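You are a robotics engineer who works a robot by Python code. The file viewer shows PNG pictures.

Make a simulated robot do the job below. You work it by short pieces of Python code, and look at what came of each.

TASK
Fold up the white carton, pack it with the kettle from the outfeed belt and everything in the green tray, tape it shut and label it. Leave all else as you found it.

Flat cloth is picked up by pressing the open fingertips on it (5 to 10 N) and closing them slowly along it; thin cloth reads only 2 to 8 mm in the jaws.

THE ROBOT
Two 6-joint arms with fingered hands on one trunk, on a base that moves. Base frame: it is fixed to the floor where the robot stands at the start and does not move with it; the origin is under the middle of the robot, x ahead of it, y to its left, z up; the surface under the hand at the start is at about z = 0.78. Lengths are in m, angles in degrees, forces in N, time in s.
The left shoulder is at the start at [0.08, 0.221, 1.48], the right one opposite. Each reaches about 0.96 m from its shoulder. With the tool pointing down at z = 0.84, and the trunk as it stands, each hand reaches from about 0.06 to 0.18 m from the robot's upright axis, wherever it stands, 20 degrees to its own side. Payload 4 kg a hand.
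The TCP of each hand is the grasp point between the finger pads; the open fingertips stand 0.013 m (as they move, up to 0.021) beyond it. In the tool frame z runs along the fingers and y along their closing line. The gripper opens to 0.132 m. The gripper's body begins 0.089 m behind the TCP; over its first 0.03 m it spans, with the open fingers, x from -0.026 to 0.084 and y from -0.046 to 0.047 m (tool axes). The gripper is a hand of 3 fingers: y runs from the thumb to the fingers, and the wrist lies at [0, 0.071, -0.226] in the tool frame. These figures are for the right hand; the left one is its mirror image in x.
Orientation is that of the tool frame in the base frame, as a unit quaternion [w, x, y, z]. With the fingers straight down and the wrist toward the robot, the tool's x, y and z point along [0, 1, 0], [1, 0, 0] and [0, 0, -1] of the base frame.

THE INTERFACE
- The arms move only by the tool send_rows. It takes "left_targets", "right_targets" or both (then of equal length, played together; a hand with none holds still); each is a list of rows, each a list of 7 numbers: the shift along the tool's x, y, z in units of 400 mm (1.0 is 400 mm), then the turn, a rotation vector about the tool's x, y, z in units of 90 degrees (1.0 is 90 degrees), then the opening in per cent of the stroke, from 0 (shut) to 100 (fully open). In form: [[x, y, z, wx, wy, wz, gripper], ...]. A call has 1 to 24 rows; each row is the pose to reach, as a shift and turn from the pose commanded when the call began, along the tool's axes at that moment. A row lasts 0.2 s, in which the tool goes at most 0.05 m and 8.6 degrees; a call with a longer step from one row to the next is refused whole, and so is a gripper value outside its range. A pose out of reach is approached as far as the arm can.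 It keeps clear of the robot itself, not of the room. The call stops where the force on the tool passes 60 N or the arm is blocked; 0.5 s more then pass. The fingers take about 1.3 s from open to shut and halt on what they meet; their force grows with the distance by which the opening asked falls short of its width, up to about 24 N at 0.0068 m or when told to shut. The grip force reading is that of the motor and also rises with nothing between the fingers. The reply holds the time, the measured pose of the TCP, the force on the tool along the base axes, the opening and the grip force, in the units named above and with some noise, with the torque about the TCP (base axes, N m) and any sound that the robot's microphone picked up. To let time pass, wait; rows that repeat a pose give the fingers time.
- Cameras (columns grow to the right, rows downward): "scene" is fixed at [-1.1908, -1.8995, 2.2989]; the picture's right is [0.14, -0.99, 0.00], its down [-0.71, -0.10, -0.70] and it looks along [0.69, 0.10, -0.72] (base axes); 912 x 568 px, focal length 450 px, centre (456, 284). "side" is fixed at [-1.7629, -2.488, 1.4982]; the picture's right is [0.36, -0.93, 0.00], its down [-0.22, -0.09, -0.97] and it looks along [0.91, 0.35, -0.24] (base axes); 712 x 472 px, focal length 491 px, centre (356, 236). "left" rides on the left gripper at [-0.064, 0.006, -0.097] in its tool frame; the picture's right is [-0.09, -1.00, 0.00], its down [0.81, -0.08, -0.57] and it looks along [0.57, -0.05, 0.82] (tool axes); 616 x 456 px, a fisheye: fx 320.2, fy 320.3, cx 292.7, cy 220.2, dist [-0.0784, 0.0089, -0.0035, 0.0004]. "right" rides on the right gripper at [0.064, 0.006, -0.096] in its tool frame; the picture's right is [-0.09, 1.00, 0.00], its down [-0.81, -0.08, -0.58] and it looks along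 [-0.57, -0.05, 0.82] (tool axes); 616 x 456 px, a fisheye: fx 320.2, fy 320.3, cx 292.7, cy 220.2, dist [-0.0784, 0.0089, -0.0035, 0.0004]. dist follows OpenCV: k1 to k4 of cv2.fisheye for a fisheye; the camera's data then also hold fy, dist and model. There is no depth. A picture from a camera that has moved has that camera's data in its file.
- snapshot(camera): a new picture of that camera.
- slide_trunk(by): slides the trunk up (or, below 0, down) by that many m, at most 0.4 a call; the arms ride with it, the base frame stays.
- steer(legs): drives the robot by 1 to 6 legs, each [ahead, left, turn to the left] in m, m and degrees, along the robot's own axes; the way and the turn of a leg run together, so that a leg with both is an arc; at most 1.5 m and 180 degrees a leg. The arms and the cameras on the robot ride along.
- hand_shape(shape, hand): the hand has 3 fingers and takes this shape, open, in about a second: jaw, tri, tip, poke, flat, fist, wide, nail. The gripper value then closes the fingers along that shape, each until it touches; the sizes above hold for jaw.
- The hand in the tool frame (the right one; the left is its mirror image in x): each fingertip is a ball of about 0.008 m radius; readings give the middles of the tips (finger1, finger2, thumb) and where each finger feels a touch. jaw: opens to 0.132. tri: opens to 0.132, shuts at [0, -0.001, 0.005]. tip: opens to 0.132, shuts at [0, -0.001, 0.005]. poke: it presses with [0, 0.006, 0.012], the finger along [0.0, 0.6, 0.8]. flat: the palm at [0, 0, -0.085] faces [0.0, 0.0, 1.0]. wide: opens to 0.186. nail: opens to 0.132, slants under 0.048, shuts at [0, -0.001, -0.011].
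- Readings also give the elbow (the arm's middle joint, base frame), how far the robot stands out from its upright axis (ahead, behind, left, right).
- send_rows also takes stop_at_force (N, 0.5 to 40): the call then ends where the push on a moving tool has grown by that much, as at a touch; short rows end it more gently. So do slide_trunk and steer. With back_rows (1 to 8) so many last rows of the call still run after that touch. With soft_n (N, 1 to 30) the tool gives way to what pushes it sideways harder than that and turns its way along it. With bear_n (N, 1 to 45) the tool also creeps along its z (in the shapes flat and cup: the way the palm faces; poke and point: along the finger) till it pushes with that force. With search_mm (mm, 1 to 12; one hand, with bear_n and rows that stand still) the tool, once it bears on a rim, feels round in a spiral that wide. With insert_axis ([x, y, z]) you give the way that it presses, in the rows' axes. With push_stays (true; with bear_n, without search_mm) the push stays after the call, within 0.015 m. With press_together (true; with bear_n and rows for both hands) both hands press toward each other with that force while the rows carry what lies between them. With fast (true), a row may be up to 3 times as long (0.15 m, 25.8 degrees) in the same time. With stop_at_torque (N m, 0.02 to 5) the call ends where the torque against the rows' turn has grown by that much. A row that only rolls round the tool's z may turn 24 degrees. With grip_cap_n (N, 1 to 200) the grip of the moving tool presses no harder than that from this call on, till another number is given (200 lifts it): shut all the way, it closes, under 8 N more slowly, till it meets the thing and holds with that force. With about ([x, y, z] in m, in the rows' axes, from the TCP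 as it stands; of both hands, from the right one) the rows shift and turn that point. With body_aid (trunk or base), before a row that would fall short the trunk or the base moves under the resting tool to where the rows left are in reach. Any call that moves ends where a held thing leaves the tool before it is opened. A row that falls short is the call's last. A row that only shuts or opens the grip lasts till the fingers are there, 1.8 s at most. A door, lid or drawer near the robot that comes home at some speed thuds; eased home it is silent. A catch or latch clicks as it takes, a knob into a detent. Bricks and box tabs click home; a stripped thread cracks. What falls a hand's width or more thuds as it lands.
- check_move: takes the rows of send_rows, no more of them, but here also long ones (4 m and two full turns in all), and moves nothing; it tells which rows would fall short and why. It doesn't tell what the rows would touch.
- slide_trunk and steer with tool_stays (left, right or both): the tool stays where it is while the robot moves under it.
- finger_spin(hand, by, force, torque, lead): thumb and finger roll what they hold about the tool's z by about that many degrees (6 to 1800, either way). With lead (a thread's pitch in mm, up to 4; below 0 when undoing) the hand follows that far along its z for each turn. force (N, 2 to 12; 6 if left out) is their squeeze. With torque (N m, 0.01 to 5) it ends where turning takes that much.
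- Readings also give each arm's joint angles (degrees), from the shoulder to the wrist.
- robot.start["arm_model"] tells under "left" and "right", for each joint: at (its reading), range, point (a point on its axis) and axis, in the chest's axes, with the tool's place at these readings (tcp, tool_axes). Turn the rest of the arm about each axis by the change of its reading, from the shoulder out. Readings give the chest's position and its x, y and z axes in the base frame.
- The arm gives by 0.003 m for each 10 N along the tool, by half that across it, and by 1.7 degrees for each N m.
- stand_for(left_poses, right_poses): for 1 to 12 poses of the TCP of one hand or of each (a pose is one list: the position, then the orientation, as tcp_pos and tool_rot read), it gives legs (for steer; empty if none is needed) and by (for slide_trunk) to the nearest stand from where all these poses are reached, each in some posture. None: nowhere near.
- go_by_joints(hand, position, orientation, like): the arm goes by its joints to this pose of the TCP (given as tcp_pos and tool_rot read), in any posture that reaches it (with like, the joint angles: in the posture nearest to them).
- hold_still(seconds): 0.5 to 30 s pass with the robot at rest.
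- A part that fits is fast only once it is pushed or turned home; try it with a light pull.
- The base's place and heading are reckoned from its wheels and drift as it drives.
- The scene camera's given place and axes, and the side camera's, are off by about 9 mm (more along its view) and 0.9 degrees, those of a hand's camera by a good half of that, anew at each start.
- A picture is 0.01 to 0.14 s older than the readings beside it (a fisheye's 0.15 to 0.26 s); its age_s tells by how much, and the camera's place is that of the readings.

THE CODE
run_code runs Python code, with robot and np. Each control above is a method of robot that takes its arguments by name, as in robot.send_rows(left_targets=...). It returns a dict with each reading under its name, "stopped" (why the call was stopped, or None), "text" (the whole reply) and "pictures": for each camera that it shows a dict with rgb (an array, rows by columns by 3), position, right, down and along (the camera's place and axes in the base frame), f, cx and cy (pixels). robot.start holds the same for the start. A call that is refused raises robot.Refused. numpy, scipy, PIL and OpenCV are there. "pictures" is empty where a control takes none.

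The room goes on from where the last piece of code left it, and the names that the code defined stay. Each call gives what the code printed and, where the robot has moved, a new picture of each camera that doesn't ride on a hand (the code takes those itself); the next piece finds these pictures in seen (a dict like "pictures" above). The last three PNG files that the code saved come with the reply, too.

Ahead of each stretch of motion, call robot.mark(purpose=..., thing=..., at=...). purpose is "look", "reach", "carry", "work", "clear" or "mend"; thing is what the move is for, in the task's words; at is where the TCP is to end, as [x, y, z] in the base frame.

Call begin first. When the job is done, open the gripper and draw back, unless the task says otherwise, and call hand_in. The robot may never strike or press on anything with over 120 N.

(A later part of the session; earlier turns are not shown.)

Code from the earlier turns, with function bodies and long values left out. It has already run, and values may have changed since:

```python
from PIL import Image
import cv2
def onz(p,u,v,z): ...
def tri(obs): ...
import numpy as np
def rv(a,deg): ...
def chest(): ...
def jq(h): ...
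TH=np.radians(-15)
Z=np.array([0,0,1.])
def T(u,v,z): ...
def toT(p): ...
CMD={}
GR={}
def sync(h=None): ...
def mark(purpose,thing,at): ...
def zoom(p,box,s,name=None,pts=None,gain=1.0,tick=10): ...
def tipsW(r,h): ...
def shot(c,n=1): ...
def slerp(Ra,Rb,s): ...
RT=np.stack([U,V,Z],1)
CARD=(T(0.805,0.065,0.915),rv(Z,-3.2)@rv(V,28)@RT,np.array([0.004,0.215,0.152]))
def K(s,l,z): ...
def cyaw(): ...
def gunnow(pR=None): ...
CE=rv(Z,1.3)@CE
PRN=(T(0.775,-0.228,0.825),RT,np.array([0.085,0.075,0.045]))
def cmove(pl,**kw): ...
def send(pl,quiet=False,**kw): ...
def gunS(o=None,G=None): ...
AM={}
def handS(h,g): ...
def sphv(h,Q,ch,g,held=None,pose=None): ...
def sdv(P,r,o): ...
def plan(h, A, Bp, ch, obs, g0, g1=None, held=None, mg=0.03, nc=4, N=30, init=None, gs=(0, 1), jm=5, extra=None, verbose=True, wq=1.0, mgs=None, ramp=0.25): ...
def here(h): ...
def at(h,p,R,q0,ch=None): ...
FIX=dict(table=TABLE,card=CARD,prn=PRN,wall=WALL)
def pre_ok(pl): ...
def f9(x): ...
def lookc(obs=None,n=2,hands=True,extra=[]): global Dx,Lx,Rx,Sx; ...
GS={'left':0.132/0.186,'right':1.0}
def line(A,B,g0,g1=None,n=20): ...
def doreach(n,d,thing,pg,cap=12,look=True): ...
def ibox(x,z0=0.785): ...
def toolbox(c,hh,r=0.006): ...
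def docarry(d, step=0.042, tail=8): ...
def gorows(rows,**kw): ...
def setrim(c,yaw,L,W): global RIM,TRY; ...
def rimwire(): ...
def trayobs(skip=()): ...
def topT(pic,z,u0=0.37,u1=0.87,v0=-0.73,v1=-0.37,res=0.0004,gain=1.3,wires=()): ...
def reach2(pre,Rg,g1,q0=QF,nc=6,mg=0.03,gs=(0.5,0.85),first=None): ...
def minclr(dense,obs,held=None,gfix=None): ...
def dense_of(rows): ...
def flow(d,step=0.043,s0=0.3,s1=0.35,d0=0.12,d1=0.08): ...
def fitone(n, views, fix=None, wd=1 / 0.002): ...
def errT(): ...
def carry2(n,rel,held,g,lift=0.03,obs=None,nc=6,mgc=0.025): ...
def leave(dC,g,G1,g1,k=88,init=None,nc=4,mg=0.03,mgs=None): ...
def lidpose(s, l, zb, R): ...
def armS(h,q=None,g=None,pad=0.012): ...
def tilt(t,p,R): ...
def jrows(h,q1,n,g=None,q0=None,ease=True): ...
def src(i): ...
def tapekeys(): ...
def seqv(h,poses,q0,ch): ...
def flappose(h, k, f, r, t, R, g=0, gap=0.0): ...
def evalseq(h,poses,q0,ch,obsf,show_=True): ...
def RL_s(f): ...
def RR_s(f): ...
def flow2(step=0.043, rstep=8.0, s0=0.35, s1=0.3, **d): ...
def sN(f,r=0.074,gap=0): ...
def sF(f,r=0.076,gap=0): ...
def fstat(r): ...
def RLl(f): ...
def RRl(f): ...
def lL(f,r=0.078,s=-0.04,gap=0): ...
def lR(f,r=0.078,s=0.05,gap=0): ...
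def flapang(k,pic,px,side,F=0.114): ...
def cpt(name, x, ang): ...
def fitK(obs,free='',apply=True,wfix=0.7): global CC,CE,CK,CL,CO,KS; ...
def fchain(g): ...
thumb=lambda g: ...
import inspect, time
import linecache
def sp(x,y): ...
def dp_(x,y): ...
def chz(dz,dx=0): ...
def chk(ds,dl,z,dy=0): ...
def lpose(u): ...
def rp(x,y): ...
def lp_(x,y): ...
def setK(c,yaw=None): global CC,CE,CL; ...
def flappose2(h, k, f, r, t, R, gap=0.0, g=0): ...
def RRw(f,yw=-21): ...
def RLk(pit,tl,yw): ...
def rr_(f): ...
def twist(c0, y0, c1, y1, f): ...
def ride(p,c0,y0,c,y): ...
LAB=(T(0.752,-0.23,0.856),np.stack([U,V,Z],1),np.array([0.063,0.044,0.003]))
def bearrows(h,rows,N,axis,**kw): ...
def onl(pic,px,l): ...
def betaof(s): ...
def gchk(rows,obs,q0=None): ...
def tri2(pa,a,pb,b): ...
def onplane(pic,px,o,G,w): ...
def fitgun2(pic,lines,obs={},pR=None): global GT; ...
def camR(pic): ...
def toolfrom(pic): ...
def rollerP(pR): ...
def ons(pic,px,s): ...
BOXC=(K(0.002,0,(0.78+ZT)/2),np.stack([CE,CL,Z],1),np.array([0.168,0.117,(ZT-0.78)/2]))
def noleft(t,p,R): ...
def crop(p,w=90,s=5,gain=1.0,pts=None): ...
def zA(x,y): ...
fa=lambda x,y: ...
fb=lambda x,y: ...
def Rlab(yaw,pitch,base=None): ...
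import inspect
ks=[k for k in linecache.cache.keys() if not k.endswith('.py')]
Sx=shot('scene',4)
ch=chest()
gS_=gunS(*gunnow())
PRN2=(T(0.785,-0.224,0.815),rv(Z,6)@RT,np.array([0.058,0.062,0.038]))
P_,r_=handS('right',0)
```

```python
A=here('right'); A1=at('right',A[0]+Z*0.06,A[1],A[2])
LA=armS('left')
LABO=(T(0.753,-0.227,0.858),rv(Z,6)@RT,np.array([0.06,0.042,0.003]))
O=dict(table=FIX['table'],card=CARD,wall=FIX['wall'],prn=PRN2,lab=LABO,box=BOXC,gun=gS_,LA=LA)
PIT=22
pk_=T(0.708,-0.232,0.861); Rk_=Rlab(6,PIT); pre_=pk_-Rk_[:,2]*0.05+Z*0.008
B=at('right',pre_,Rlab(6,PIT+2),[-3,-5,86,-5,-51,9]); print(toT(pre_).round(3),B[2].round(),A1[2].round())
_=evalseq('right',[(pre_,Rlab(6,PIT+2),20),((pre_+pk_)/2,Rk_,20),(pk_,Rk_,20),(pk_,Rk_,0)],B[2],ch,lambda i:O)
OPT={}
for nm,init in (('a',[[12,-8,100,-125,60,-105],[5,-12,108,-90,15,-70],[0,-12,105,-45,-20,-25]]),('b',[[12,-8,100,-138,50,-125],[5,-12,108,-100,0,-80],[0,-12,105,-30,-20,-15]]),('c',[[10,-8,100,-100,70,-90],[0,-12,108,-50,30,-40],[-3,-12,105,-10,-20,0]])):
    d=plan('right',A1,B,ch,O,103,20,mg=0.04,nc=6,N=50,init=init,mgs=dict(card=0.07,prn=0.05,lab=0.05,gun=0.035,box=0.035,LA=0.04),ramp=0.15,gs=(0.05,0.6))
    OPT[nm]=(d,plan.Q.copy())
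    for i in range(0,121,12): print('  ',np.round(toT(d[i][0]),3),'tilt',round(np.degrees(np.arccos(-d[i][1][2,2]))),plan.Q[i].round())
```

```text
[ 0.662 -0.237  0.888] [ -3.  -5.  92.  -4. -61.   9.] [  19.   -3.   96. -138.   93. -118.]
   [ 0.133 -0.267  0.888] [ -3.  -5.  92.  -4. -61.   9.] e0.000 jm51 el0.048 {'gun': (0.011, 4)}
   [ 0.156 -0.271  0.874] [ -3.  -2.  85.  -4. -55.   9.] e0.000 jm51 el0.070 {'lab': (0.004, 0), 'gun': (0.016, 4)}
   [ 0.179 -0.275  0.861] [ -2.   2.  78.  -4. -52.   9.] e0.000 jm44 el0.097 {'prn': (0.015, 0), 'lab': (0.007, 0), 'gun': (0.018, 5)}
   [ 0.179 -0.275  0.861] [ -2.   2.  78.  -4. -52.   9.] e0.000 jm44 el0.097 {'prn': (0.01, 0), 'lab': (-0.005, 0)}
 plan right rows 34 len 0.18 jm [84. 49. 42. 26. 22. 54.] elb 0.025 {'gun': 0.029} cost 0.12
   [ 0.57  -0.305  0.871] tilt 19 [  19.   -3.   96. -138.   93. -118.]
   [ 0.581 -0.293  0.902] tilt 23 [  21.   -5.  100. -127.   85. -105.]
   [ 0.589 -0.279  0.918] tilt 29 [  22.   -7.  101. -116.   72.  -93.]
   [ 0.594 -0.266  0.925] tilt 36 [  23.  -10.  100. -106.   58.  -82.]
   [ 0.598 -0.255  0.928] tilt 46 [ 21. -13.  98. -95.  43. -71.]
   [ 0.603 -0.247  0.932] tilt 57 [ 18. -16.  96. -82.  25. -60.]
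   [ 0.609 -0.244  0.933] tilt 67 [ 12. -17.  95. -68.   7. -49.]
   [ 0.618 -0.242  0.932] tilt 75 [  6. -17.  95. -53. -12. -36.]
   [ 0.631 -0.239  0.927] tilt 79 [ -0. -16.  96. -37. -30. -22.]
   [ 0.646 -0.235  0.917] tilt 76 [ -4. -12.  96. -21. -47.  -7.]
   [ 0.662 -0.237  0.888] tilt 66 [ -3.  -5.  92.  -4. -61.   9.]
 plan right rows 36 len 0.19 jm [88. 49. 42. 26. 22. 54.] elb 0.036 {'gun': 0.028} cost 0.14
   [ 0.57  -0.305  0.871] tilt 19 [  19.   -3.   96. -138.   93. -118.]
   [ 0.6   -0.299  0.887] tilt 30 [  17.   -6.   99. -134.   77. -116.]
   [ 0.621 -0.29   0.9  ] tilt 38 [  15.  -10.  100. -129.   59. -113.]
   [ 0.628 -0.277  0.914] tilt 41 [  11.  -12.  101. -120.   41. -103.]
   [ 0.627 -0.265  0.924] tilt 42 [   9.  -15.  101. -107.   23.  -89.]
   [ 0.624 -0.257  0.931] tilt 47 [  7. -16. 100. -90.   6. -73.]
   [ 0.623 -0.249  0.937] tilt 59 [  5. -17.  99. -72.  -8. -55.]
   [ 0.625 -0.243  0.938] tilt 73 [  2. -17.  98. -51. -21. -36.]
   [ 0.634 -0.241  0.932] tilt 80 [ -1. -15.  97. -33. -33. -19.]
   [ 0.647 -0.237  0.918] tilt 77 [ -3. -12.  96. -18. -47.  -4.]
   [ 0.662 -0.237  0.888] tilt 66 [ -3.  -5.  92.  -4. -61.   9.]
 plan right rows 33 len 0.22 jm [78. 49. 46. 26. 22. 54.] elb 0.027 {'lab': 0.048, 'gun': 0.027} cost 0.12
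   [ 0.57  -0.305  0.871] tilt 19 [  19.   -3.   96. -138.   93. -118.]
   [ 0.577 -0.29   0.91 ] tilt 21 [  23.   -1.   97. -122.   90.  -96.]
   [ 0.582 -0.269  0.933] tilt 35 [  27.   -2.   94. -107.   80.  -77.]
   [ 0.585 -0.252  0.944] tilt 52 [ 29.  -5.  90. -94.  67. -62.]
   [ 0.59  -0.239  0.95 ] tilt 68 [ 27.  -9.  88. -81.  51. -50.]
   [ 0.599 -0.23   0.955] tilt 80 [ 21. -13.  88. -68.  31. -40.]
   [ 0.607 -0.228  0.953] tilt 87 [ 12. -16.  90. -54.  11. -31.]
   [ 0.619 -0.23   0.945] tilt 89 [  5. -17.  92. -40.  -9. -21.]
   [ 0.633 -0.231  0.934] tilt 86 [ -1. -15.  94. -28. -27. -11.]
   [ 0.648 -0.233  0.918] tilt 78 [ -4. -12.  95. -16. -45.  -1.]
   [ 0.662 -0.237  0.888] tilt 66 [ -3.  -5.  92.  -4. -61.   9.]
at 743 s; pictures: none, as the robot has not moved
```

```python
Qf=OPT['a'][1]
d=plan('right',A1,B,ch,O,103,20,mg=0.045,nc=6,N=50,init=[Qf[i] for i in (15,30,45,60,75,90,105)],mgs=dict(card=0.08,prn=0.055,lab=0.055,gun=0.05,box=0.045,LA=0.05),ramp=0.2,gs=(0.1,0.7))
Qd=plan.Q.copy()
for i in range(0,121,12): print('  ',np.round(toT(d[i][0]),3),'tilt',round(np.degrees(np.arccos(-d[i][1][2,2]))),plan.Q[i].round())
print('lift',minclr(line(A,A1,103,103,12),dict(gun=gS_,box=BOXC,table=FIX['table'])))
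rows=flow(line(A,A1,103,103,10)[:-1]+d,step=0.04,s0=0.25,d0=0.10,s1=0.3); print(len(rows))
S_,r_,_=sphv('right',Qd,ch,np.array([x[2] for x in d]),None,(np.array([x[0] for x in d]),np.array([x[1] for x in d])))
print({k:round(float(sdv(S_,r_,o).min()),3) for k,o in O.items()})
print(pre_ok({'right':rows}), GR, GS)
print([round(float(np.linalg.norm(b[0]-a[0])),3) for a,b in zip(rows[:-1],rows[1:])])
```

```text
plan right rows 34 len 0.21 jm [87. 48. 35. 26. 22. 54.] elb 0.024 {'gun': 0.037} cost 0.13
   [ 0.57  -0.305  0.871] tilt 19 [  19.   -3.   96. -138.   93. -118.]
   [ 0.575 -0.296  0.913] tilt 26 [  20.   -9.  105. -129.   80. -104.]
   [ 0.584 -0.281  0.936] tilt 32 [  20.  -13.  108. -119.   63.  -93.]
   [ 0.597 -0.263  0.947] tilt 42 [  18.  -16.  106. -102.   42.  -86.]
   [ 0.604 -0.262  0.94 ] tilt 49 [ 15. -18. 102. -85.  22. -79.]
   [ 0.611 -0.26   0.934] tilt 56 [ 11. -18. 100. -72.   5. -66.]
   [ 0.625 -0.257  0.939] tilt 64 [  7. -17.  99. -61. -11. -51.]
   [ 0.637 -0.256  0.938] tilt 71 [  2. -16.  98. -49. -27. -37.]
   [ 0.644 -0.252  0.932] tilt 73 [ -1. -13.  98. -34. -42. -23.]
   [ 0.65  -0.244  0.922] tilt 72 [ -3. -10.  98. -18. -55.  -8.]
   [ 0.662 -0.237  0.888] tilt 66 [ -3.  -5.  92.  -4. -61.   9.]
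lift {'gun': (0.004, 0), 'table': (0.018, 0)}
38
{'table': 0.064, 'card': 0.115, 'wall': 0.236, 'prn': 0.063, 'lab': 0.028, 'box': 0.048, 'gun': 0.011, 'LA': 0.222}
CHECK: right hand would fall short: row 14 (row 14: the arm can't take that pose from this posture; short by 0.004 m and 7.0 degrees; another posture of the arm reaches the last pose; with body_aid the robot looks for a place from which the rows are in reach)
False {'left': 0, 'right': 0} {'left': 0.7096774193548387, 'right': 0.7096774193548387}
[0.018, 0.027, 0.019, 0.015, 0.012, 0.01, 0.009, 0.009, 0.009, 0.008, 0.006, 0.004, 0.003, 0.003, 0.003, 0.003, 0.003, 0.003, 0.003, 0.004, 0.004, 0.005, 0.004, 0.004, 0.003, 0.003, 0.003, 0.003, 0.003, 0.003, 0.003, 0.004, 0.005, 0.006, 0.008, 0.011, 0.013]
at 743 s; pictures: scene, side
```

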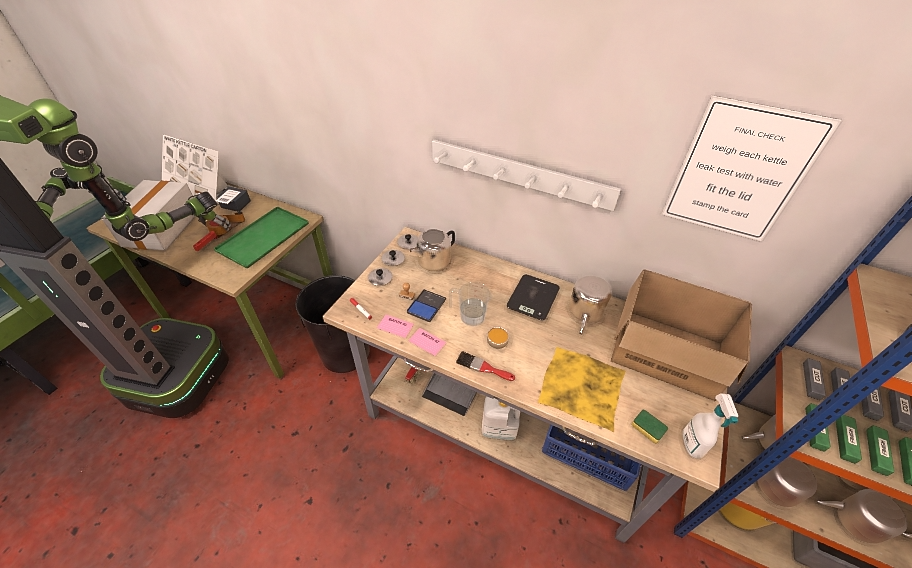

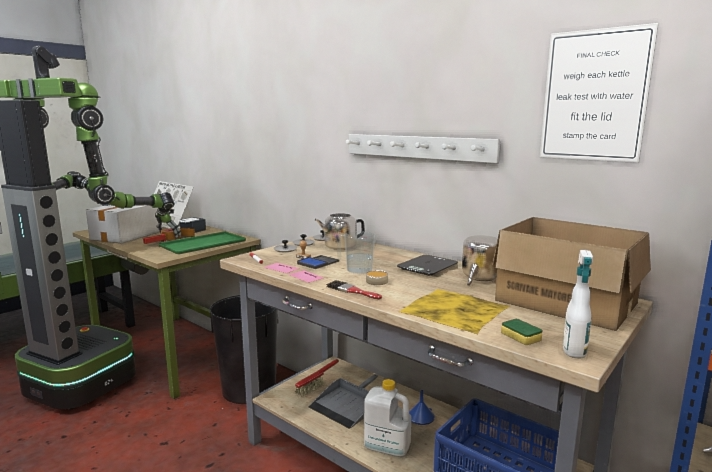

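```python
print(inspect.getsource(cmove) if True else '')
def trial(d):
    rows=flow(line(A,A1,103,103,10)[:-1]+d,step=0.04,s0=0.25,d0=0.10,s1=0.3); n=len(rows)
    t1=cmove({'right':rows[:24]}); ix=list(range(2,12,3))+list(range(12,26))+sorted(set(np.linspace(27,n-1,6).round().astype(int))); t2=cmove({'right':[rows[i] for i in ix]})
    return rows,t1[:150],t2[:150]
for nm,dd_ in (('new',d),('a',OPT['a'][0]),('b',OPT['b'][0]),('c',OPT['c'][0])):
    rows,t1,t2=trial(dd_); print(nm,len(rows),t1,'|',t2)
```

```text
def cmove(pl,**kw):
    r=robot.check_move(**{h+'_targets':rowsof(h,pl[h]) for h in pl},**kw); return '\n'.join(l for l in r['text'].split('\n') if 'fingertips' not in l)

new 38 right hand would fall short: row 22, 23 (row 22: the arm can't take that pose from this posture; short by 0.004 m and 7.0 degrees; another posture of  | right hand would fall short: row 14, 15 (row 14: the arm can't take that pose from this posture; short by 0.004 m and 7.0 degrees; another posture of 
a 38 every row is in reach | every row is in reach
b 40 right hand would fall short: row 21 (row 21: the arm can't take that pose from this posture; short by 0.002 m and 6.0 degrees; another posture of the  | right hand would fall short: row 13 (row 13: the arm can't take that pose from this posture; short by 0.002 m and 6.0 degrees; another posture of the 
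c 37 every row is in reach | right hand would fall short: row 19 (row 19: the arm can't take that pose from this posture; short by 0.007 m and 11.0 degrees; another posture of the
at 743 s; pictures: scene, side
```

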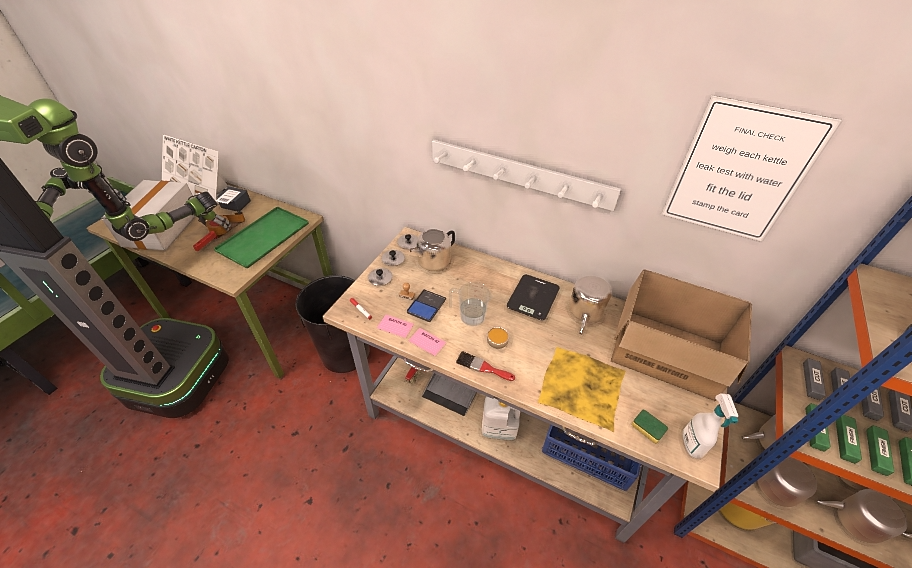

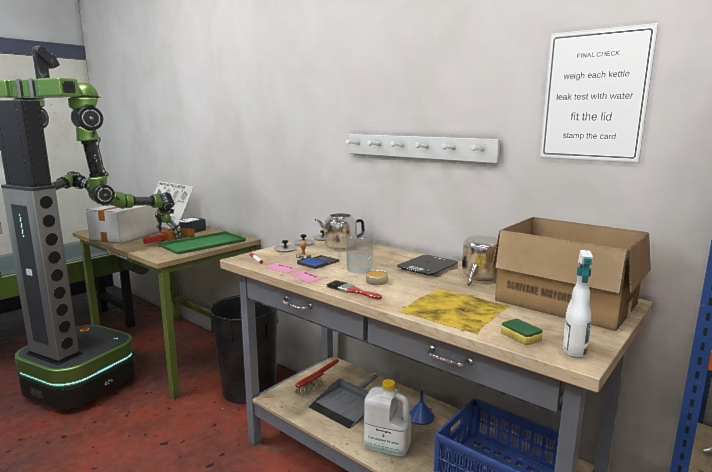

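```python
d,Qd=OPT['a']; rows,_,_=trial(d)
S_,r_,_=sphv('right',Qd,ch,np.array([x[2] for x in d]),None,(np.array([x[0] for x in d]),np.array([x[1] for x in d])))
for k in ('gun','box','lab','prn','card'): print(k,sdv(S_,r_,O[k]).min(1)[::10].round(3))
mark('clear','tape gun',A1[0])
r=send({'right':[(A[0],A[1],103)]},quiet=True,grip_cap_n=200); print(r['right_opening'] if 'right_opening' in r else [k for k in r if k.startswith('right')],r.get('heard'),r['stopped']); fstat(r)
if not r['bad']:
    r=send({'right':rows[:3]},quiet=True); fstat(r); print(r.get('heard'))
if not r['bad']:
    mark('reach','label',pre_)
    r=send({'right':rows[3:14]},quiet=True); print(np.round(jq('right')),r.get('heard'))
if not r['bad'] and pre_ok({'right':rows[14:]}):
    r=send({'right':rows[14:]}); 
time.sleep(0.3); lookc()
```

```text
gun [0.028 0.035 0.036 0.037 0.038 0.048 0.057 0.057 0.042 0.04  0.045 0.026 0.011]
box [0.105 0.105 0.112 0.122 0.134 0.123 0.109 0.102 0.098 0.085 0.069 0.057 0.048]
lab [0.132 0.111 0.105 0.105 0.104 0.102 0.098 0.093 0.086 0.075 0.062 0.046 0.028]
prn [0.15  0.146 0.138 0.135 0.133 0.13  0.126 0.123 0.116 0.106 0.094 0.079 0.063]
card [0.197 0.186 0.179 0.175 0.175 0.176 0.177 0.177 0.173 0.166 0.152 0.134 0.115]
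['right_tcp_pos', 'right_tool_rot', 'right_force', 'right_mean force', 'right_torque', 'right_grip_width', 'right_grip_force', 'right_shape', 'right_fingertips', 'right_joint angles', 'right_elbow', "right joints allow a turn about the tool's z of"] None None
    left K [-0.031   0.093   0.9749] F(K) [-1.1  1.2 13.4] [None, [0.014, 0.0206, -0.0044], None]
    right K [ 0.0249 -0.3076  0.8109] F(K) [ 0.8 -0.5 -0.2] 
    left K [-0.031   0.093   0.9749] F(K) [-1.1  2.2 13.6] [None, [0.0137, 0.0212, -0.0037], None]
    right K [ 0.0236 -0.3077  0.8666] F(K) [ 1.  -0.4  0.6] 
None
[ 22. -13.  99. -97.  48. -75.] None
t 751.3 stopped: None
  right T [ 0.6103 -0.2453  0.9328] F(T) [-0.   0.4  0.5] tq [ 0.01 -0.01  0.01] w 0.0271 gf 0.0 q [ 10. -18.  96. -51.   1. -54.] err [0. 0. 0.] 0.0
   | left_still pressing with: 13
   | left_touch: [-, [0.014, 0.021, -0.0043], -]
   | right hand out of reach, approached as far as the arm can: row 11 (row 11: the arm can't take that pose from this posture; short by 0.003 m and 9.0 degrees)
   | right joints allow a turn about the tool's z of: [360.0, -160.0]
   | stops so far: 2, the hardest at 64 N
at 751 s; pictures: scene, side, a.png, hands.png
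```

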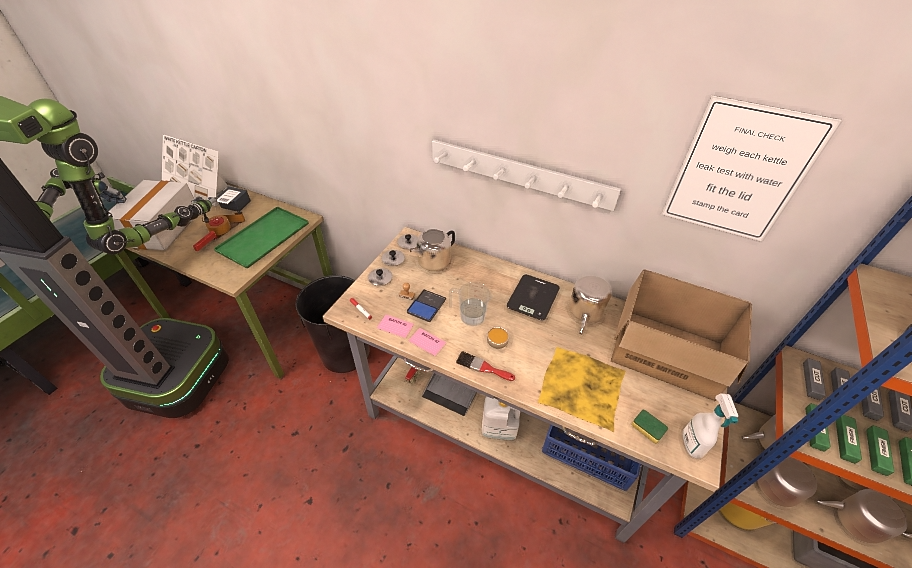

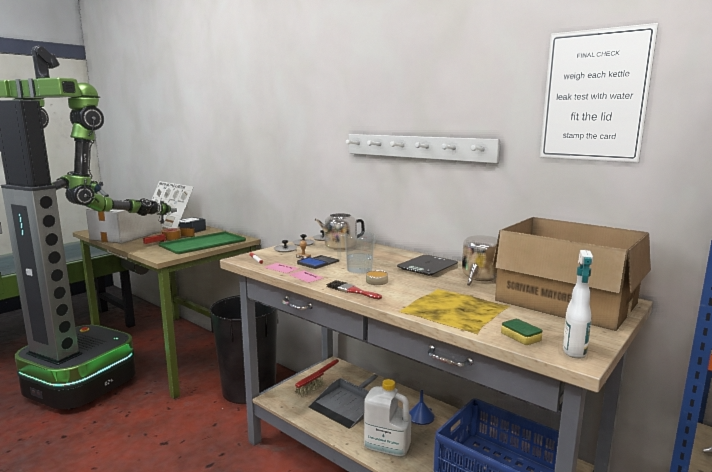

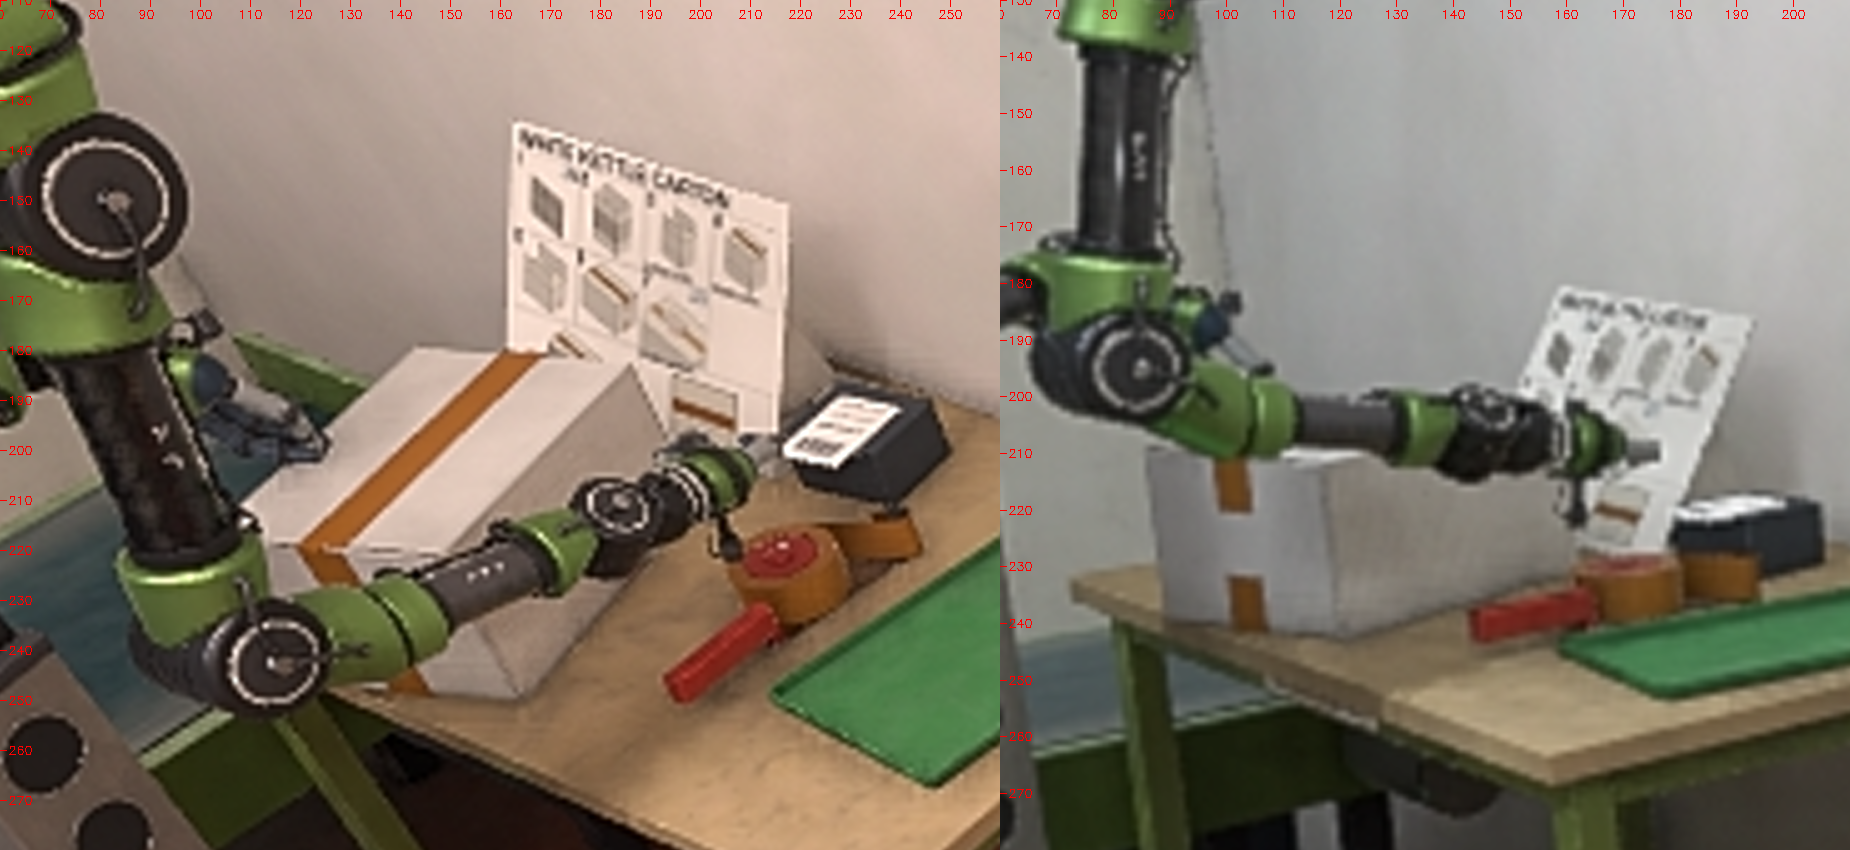

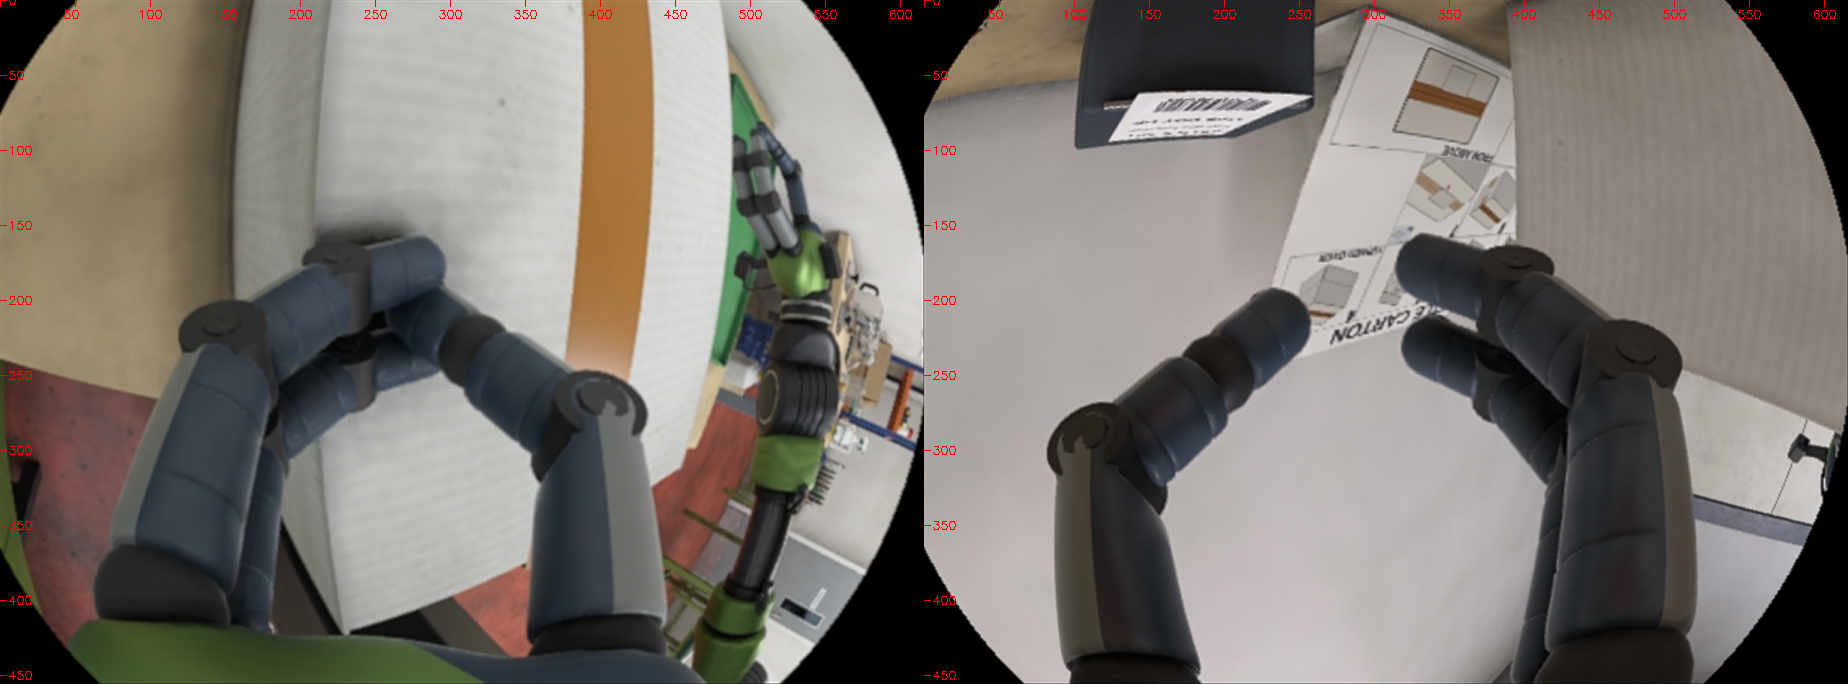

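```python
RlabC=shot('right',6)
a=zoom(RlabC,(260,0,410,170),6,gain=1.3); a=cv2.rotate(a,cv2.ROTATE_180)
b=zoom(RlabC,(95,30,275,115),6,gain=1.2,pts=[np.array([T(0.6923,-0.1948,0.8595),T(0.7006,-0.2711,0.8595),T(0.8138,-0.2589,0.8595),T(0.8053,-0.1825,0.8595),T(0.6923,-0.1948,0.8595)])])
Image.fromarray(a).save('a.png'); Image.fromarray(b).save('b.png')
sync('right'); qn=np.array(jq('right'),float); print(qn,chest()[0])
An=(CMD['right'][0],CMD['right'][1],qn); ch=chest()
for nm,init in (('p',[qn+[0,0,0,0,-14,2],[2,-16,96,-40,-32,-30],[-3,-12,96,-20,-48,-8]]),):
    d=plan('right',An,B,ch,O,20,20,mg=0.04,nc=4,N=40,init=init,mgs=dict(card=0.07,prn=0.05,lab=0.05,gun=0.035,box=0.035,LA=0.04),ramp=0.15)
    for i in range(0,121,12): print('  ',np.round(toT(d[i][0]),3),'tilt',round(np.degrees(np.arccos(-d[i][1][2,2]))),plan.Q[i].round())
    rows=flow(d,step=0.04,s0=0.5,s1=0.3); print(len(rows),cmove({'right':rows}))
```

```text
[ 10.3 -18.1  95.6 -51.    0.7 -54. ] [ 0.0022 -0.1394  1.4801]
 plan right rows 14 len 0.1 jm [ 97.  48.  45. 113.  54. 118.] elb 0.031 {'lab': 0.045, 'gun': 0.029} cost 0.03
   [ 0.61  -0.245  0.933] tilt 71 [ 10. -18.  96. -51.   1. -54.]
   [ 0.614 -0.252  0.933] tilt 73 [  9. -18.  96. -48.  -5. -49.]
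   [ 0.619 -0.259  0.933] tilt 75 [  8. -18.  96. -45. -11. -44.]
   [ 0.625 -0.264  0.932] tilt 76 [  7. -17.  96. -41. -17. -39.]
   [ 0.633 -0.266  0.93 ] tilt 77 [  6. -16.  96. -37. -23. -33.]
   [ 0.641 -0.264  0.928] tilt 78 [  4. -15.  96. -33. -30. -27.]
   [ 0.647 -0.26   0.927] tilt 77 [  1. -14.  97. -28. -38. -20.]
   [ 0.651 -0.254  0.927] tilt 76 [ -1. -12.  97. -23. -46. -13.]
   [ 0.652 -0.248  0.926] tilt 74 [ -2. -11.  98. -17. -53.  -6.]
   [ 0.654 -0.242  0.915] tilt 70 [ -3.  -9.  97. -11. -58.   1.]
   [ 0.662 -0.237  0.888] tilt 66 [ -3.  -5.  92.  -4. -61.   9.]
15 every row is in reach
at 751 s; pictures: scene, side, a.png, b.png
```

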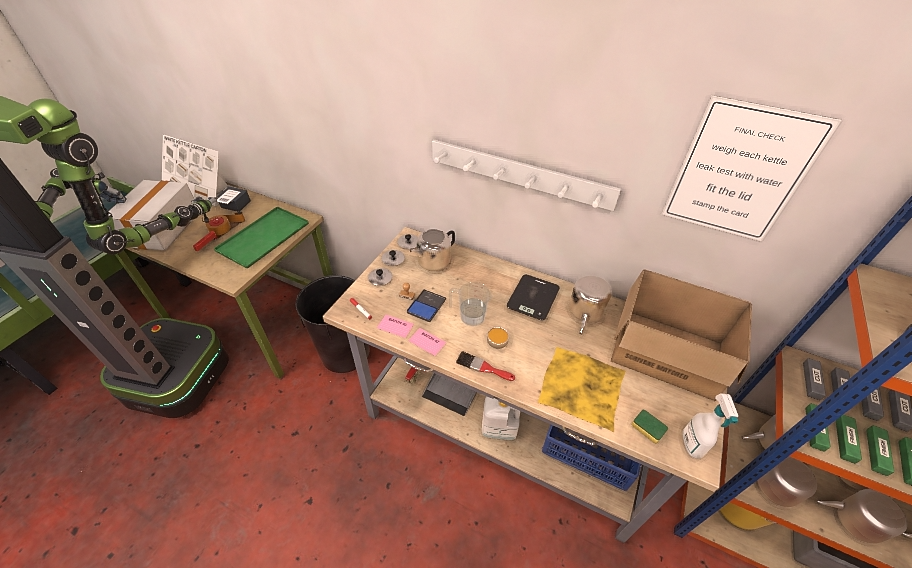

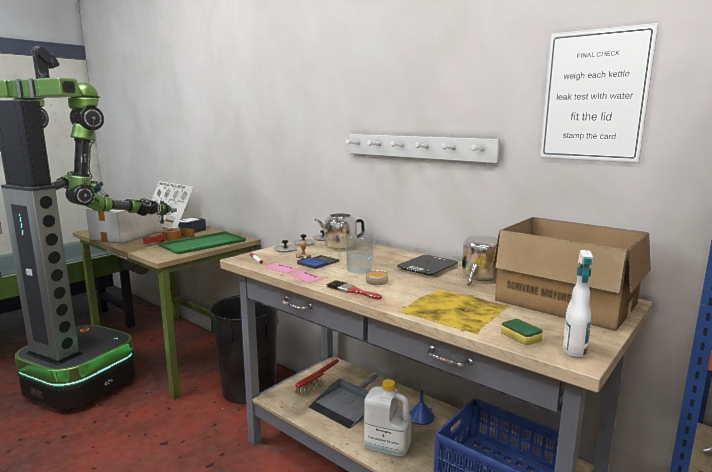

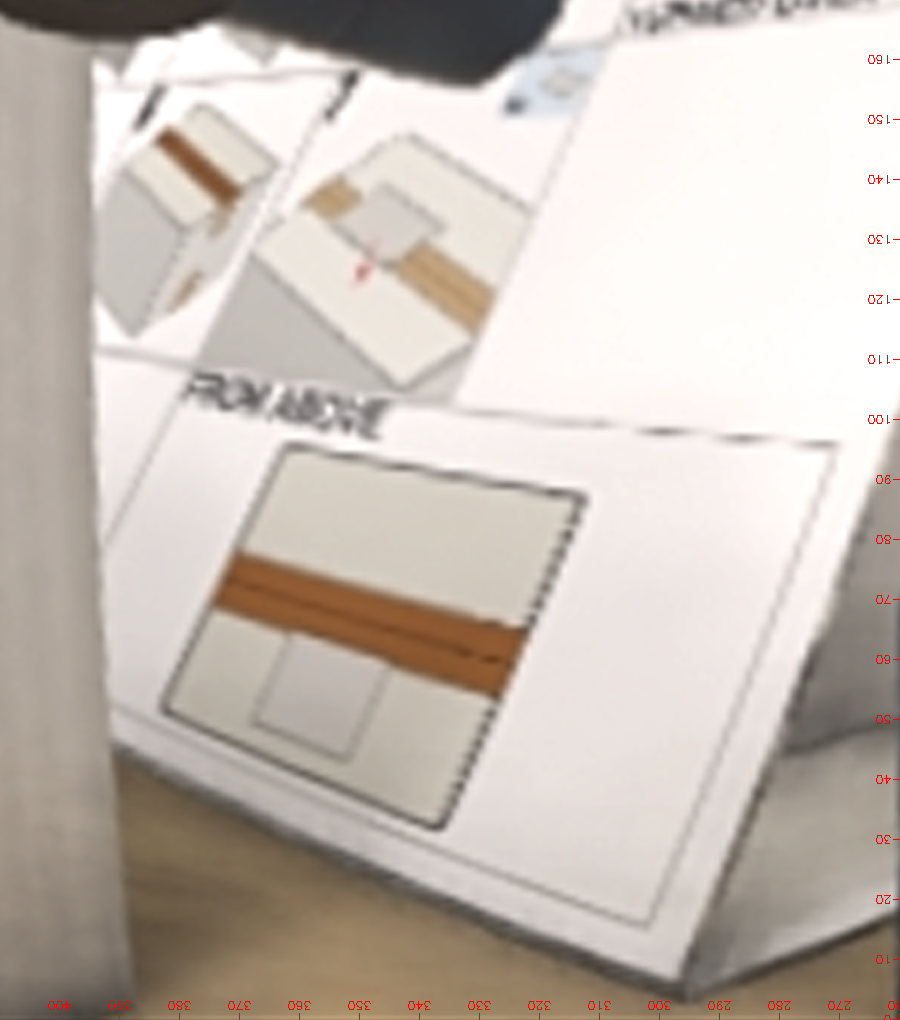

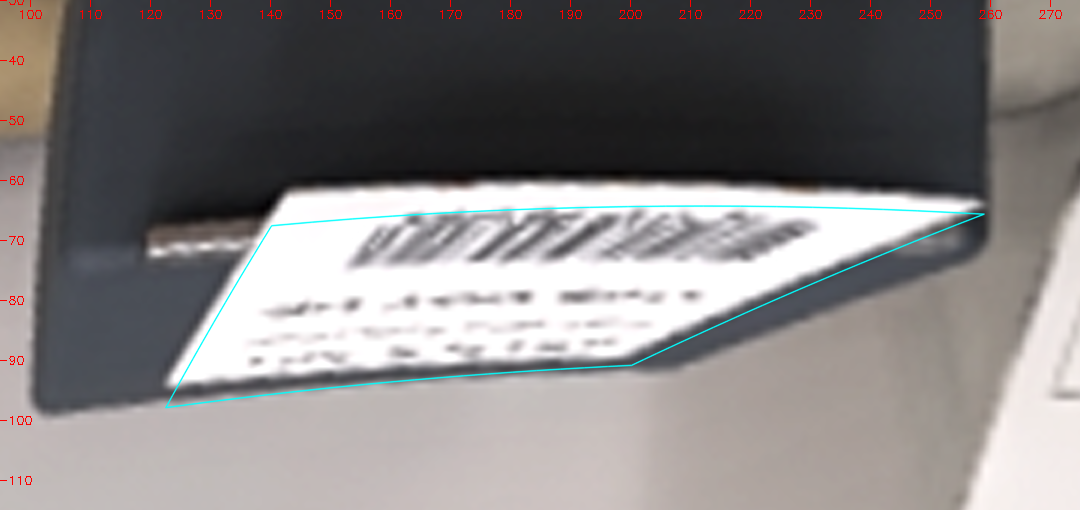

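```python
mark('reach','label',pre_)
r=send({'right':rows})
time.sleep(0.3); RlabD=shot('right',6)
LW=lambda z:[np.array([T(0.6923,-0.1948,z),T(0.7006,-0.2711,z),T(0.8138,-0.2589,z),T(0.8053,-0.1825,z),T(0.6923,-0.1948,z)])]
Image.fromarray(zoom(RlabD,(0,0,616,456),2,tick=20,gain=1.2,pts=LW(0.857))).save('r.png')
```

```text
t 754.7 stopped: None
  right T [ 0.662  -0.2356  0.8864] F(T) [-0.4 -0.1  0.3] tq [-0.01 -0.01 -0.03] w 0.0266 gf 0.0 q [ -4.  -6.  92.  -4. -60.   9.] err [ 0.1  1.3 -1.3] 0.2
   | left_still pressing with: 13
   | left_touch: [-, [0.0138, 0.0211, -0.0046], -]
   | right joints allow a turn about the tool's z of: [150.0, -170.0]
   | stops so far: 2, the hardest at 64 N
at 755 s; pictures: scene, side, r.png
```

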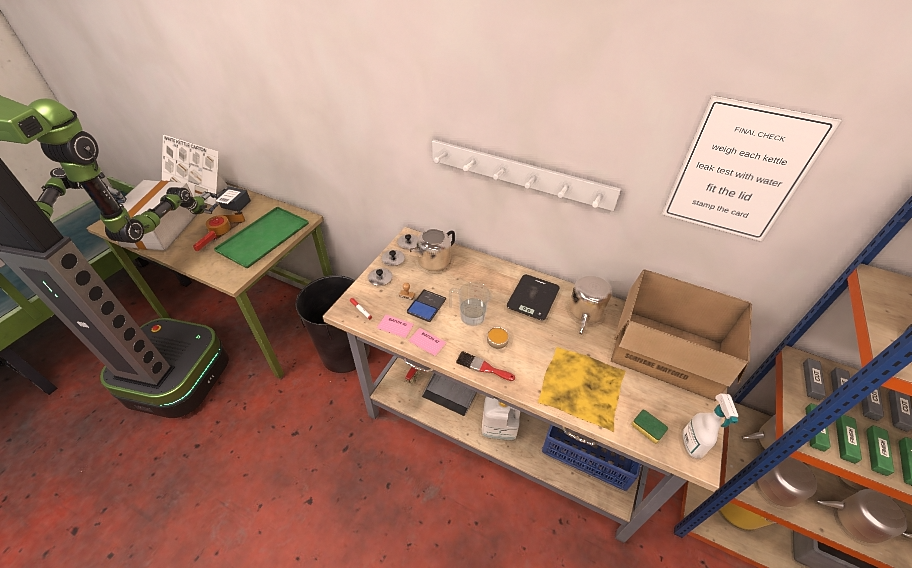

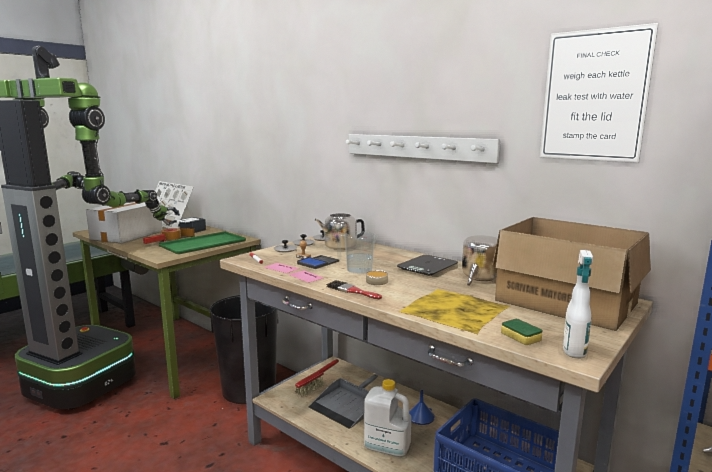

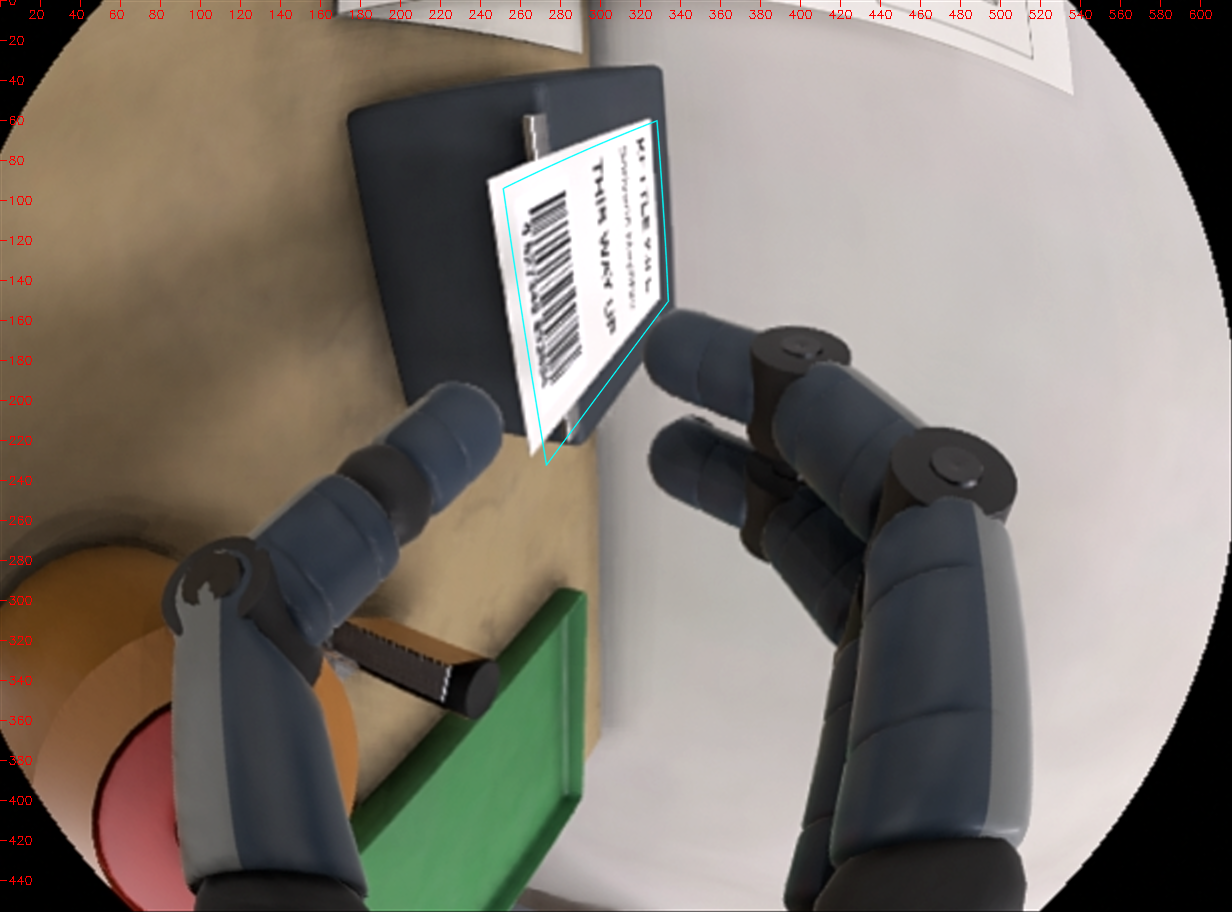

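```python
CN={}
for nm,a,b in (('nearL',(258.8,64.2),(244,90)),('nearR',(143,61.5),(265,227.5)),('farR',(122.7,94.3),(330,150)),('farL',(199.2,89.5),(325,59.5))):
    X,e=tri([(RlabC,*a),(RlabD,*b)]); CN[nm]=X; print(nm,toT(X).round(4),np.round(e,4))
print(np.linalg.norm(CN['nearL']-CN['nearR']),np.linalg.norm(CN['farL']-CN['nearL']),np.linalg.norm(CN['farR']-CN['nearR']))
X,e=tri([(RlabC,119.5,71),(RlabD,283,220)]); print('barR',toT(X).round(4),e)
X,e=tri([(RlabC,255,71),(RlabD,262,58)]); print('barL',toT(X).round(4),e)
for z in (0.854,0.855,0.856): print(z,[toT(onz(RlabD,*b,z)).round(4).tolist() for b in ((244,90),(265,227.5),(330,150),(325,59.5))])
print([toT(t).round(4) for t in tipsW(r,'right')])
Image.fromarray(np.hstack([zoom(RlabD,(200,40,360,250),5,gain=1.0,pts=[t[None] for t in tipsW(r,'right')])])).save('a.png')
```

```text
nearL [ 0.6919 -0.1934  0.8563] [0.0025 0.0025]
nearR [ 0.7003 -0.2689  0.8543] [0.0017 0.0017]
farR [ 0.8123 -0.2587  0.8552] [0.0012 0.0012]
farL [ 0.8055 -0.1826  0.8563] [0.0019 0.0019]
0.07595283350409793 0.11411845537164936 0.11248198045240752
barR [ 0.7254 -0.2783  0.8528] [0.0018308915469122807, 0.0018308915469124314]
barL [ 0.7144 -0.1797  0.855 ] [0.003508019020901749, 0.0035080190209017216]
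0.854 [[0.6913, -0.1926, 0.854], [0.6977, -0.267, 0.854], [0.8125, -0.2585, 0.854], [0.8067, -0.182, 0.854]]
0.855 [[0.6897, -0.1924, 0.855], [0.6961, -0.2658, 0.855], [0.8093, -0.2575, 0.855], [0.8036, -0.182, 0.855]]
0.856 [[0.6881, -0.1923, 0.856], [0.6944, -0.2647, 0.856], [0.8062, -0.2564, 0.856], [0.8006, -0.1819, 0.856]]
[array([ 0.6735, -0.2215,  0.9038]), array([ 0.6764, -0.2463,  0.9033]), array([ 0.6566, -0.2365,  0.8647])]
at 755 s; pictures: a.png
```

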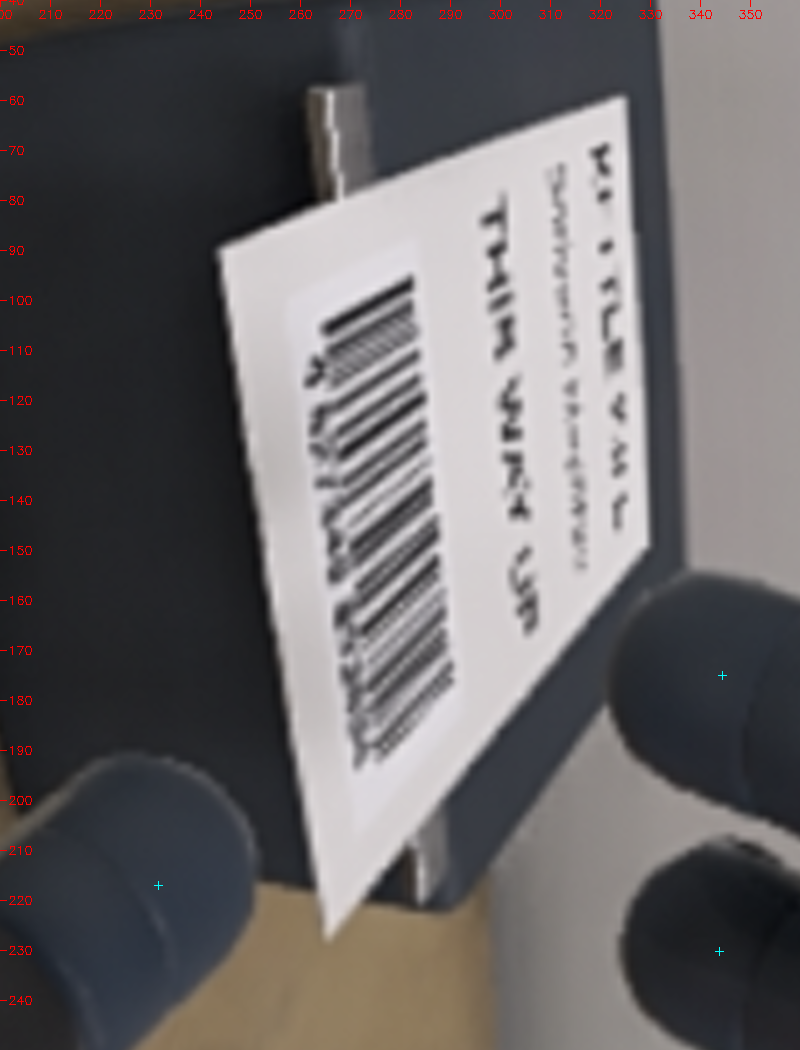

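```python
ch=chest(); A=here('right')
LABO=(T(0.752,-0.2255,0.855),rv(Z,6)@RT,np.array([0.057,0.038,0.001])); O['lab']=LABO
pk_=T(0.7065,-0.2300,0.8575); Rk_=Rlab(6,20)
m1=(A[0]+pk_)/2-Z*0.005
dd=line(A,(m1,slerp(A[1],Rk_,0.5)),20,20,8)[:-1]+line((m1,slerp(A[1],Rk_,0.5)),(pk_,Rk_),20,20,8)
print(minclr(dd,O))
rows=flow(dd,step=0.02,s0=0.5,s1=0.35); print(len(rows))
mark('reach','label',pk_)
r=send({'right':rows},stop_at_force=3)
time.sleep(0.3); RlabE=shot('right',4)
Image.fromarray(zoom(RlabE,(0,0,616,456),2,tick=20,gain=1.1,pts=LW(0.855))).save('r.png'); print([toT(t).round(4) for t in tipsW(r,'right')])
```

```text
{'prn': (0.015, 16), 'lab': (0.005, 11), 'gun': (0.011, 4)}
5
t 757.4 stopped: None
  right T [ 0.7062 -0.2289  0.8563] F(T) [0.1 0.7 0.6] tq [-0.03 -0.02 -0.01] w 0.0266 gf 0.1 q [ -3.   1.  78.  -5. -49.  10.] err [-0.3  1.1 -1.2] 0.3
   | left_still pressing with: 13
   | left_touch: [-, [0.0142, 0.0208, -0.0036], -]
   | right joints allow a turn about the tool's z of: [150.0, -170.0]
   | stops so far: 2, the hardest at 64 N
[array([ 0.7166, -0.215 ,  0.8744]), array([ 0.7194, -0.2398,  0.874 ]), array([ 0.7022, -0.2297,  0.8343])]
at 757 s; pictures: scene, side, r.png
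```

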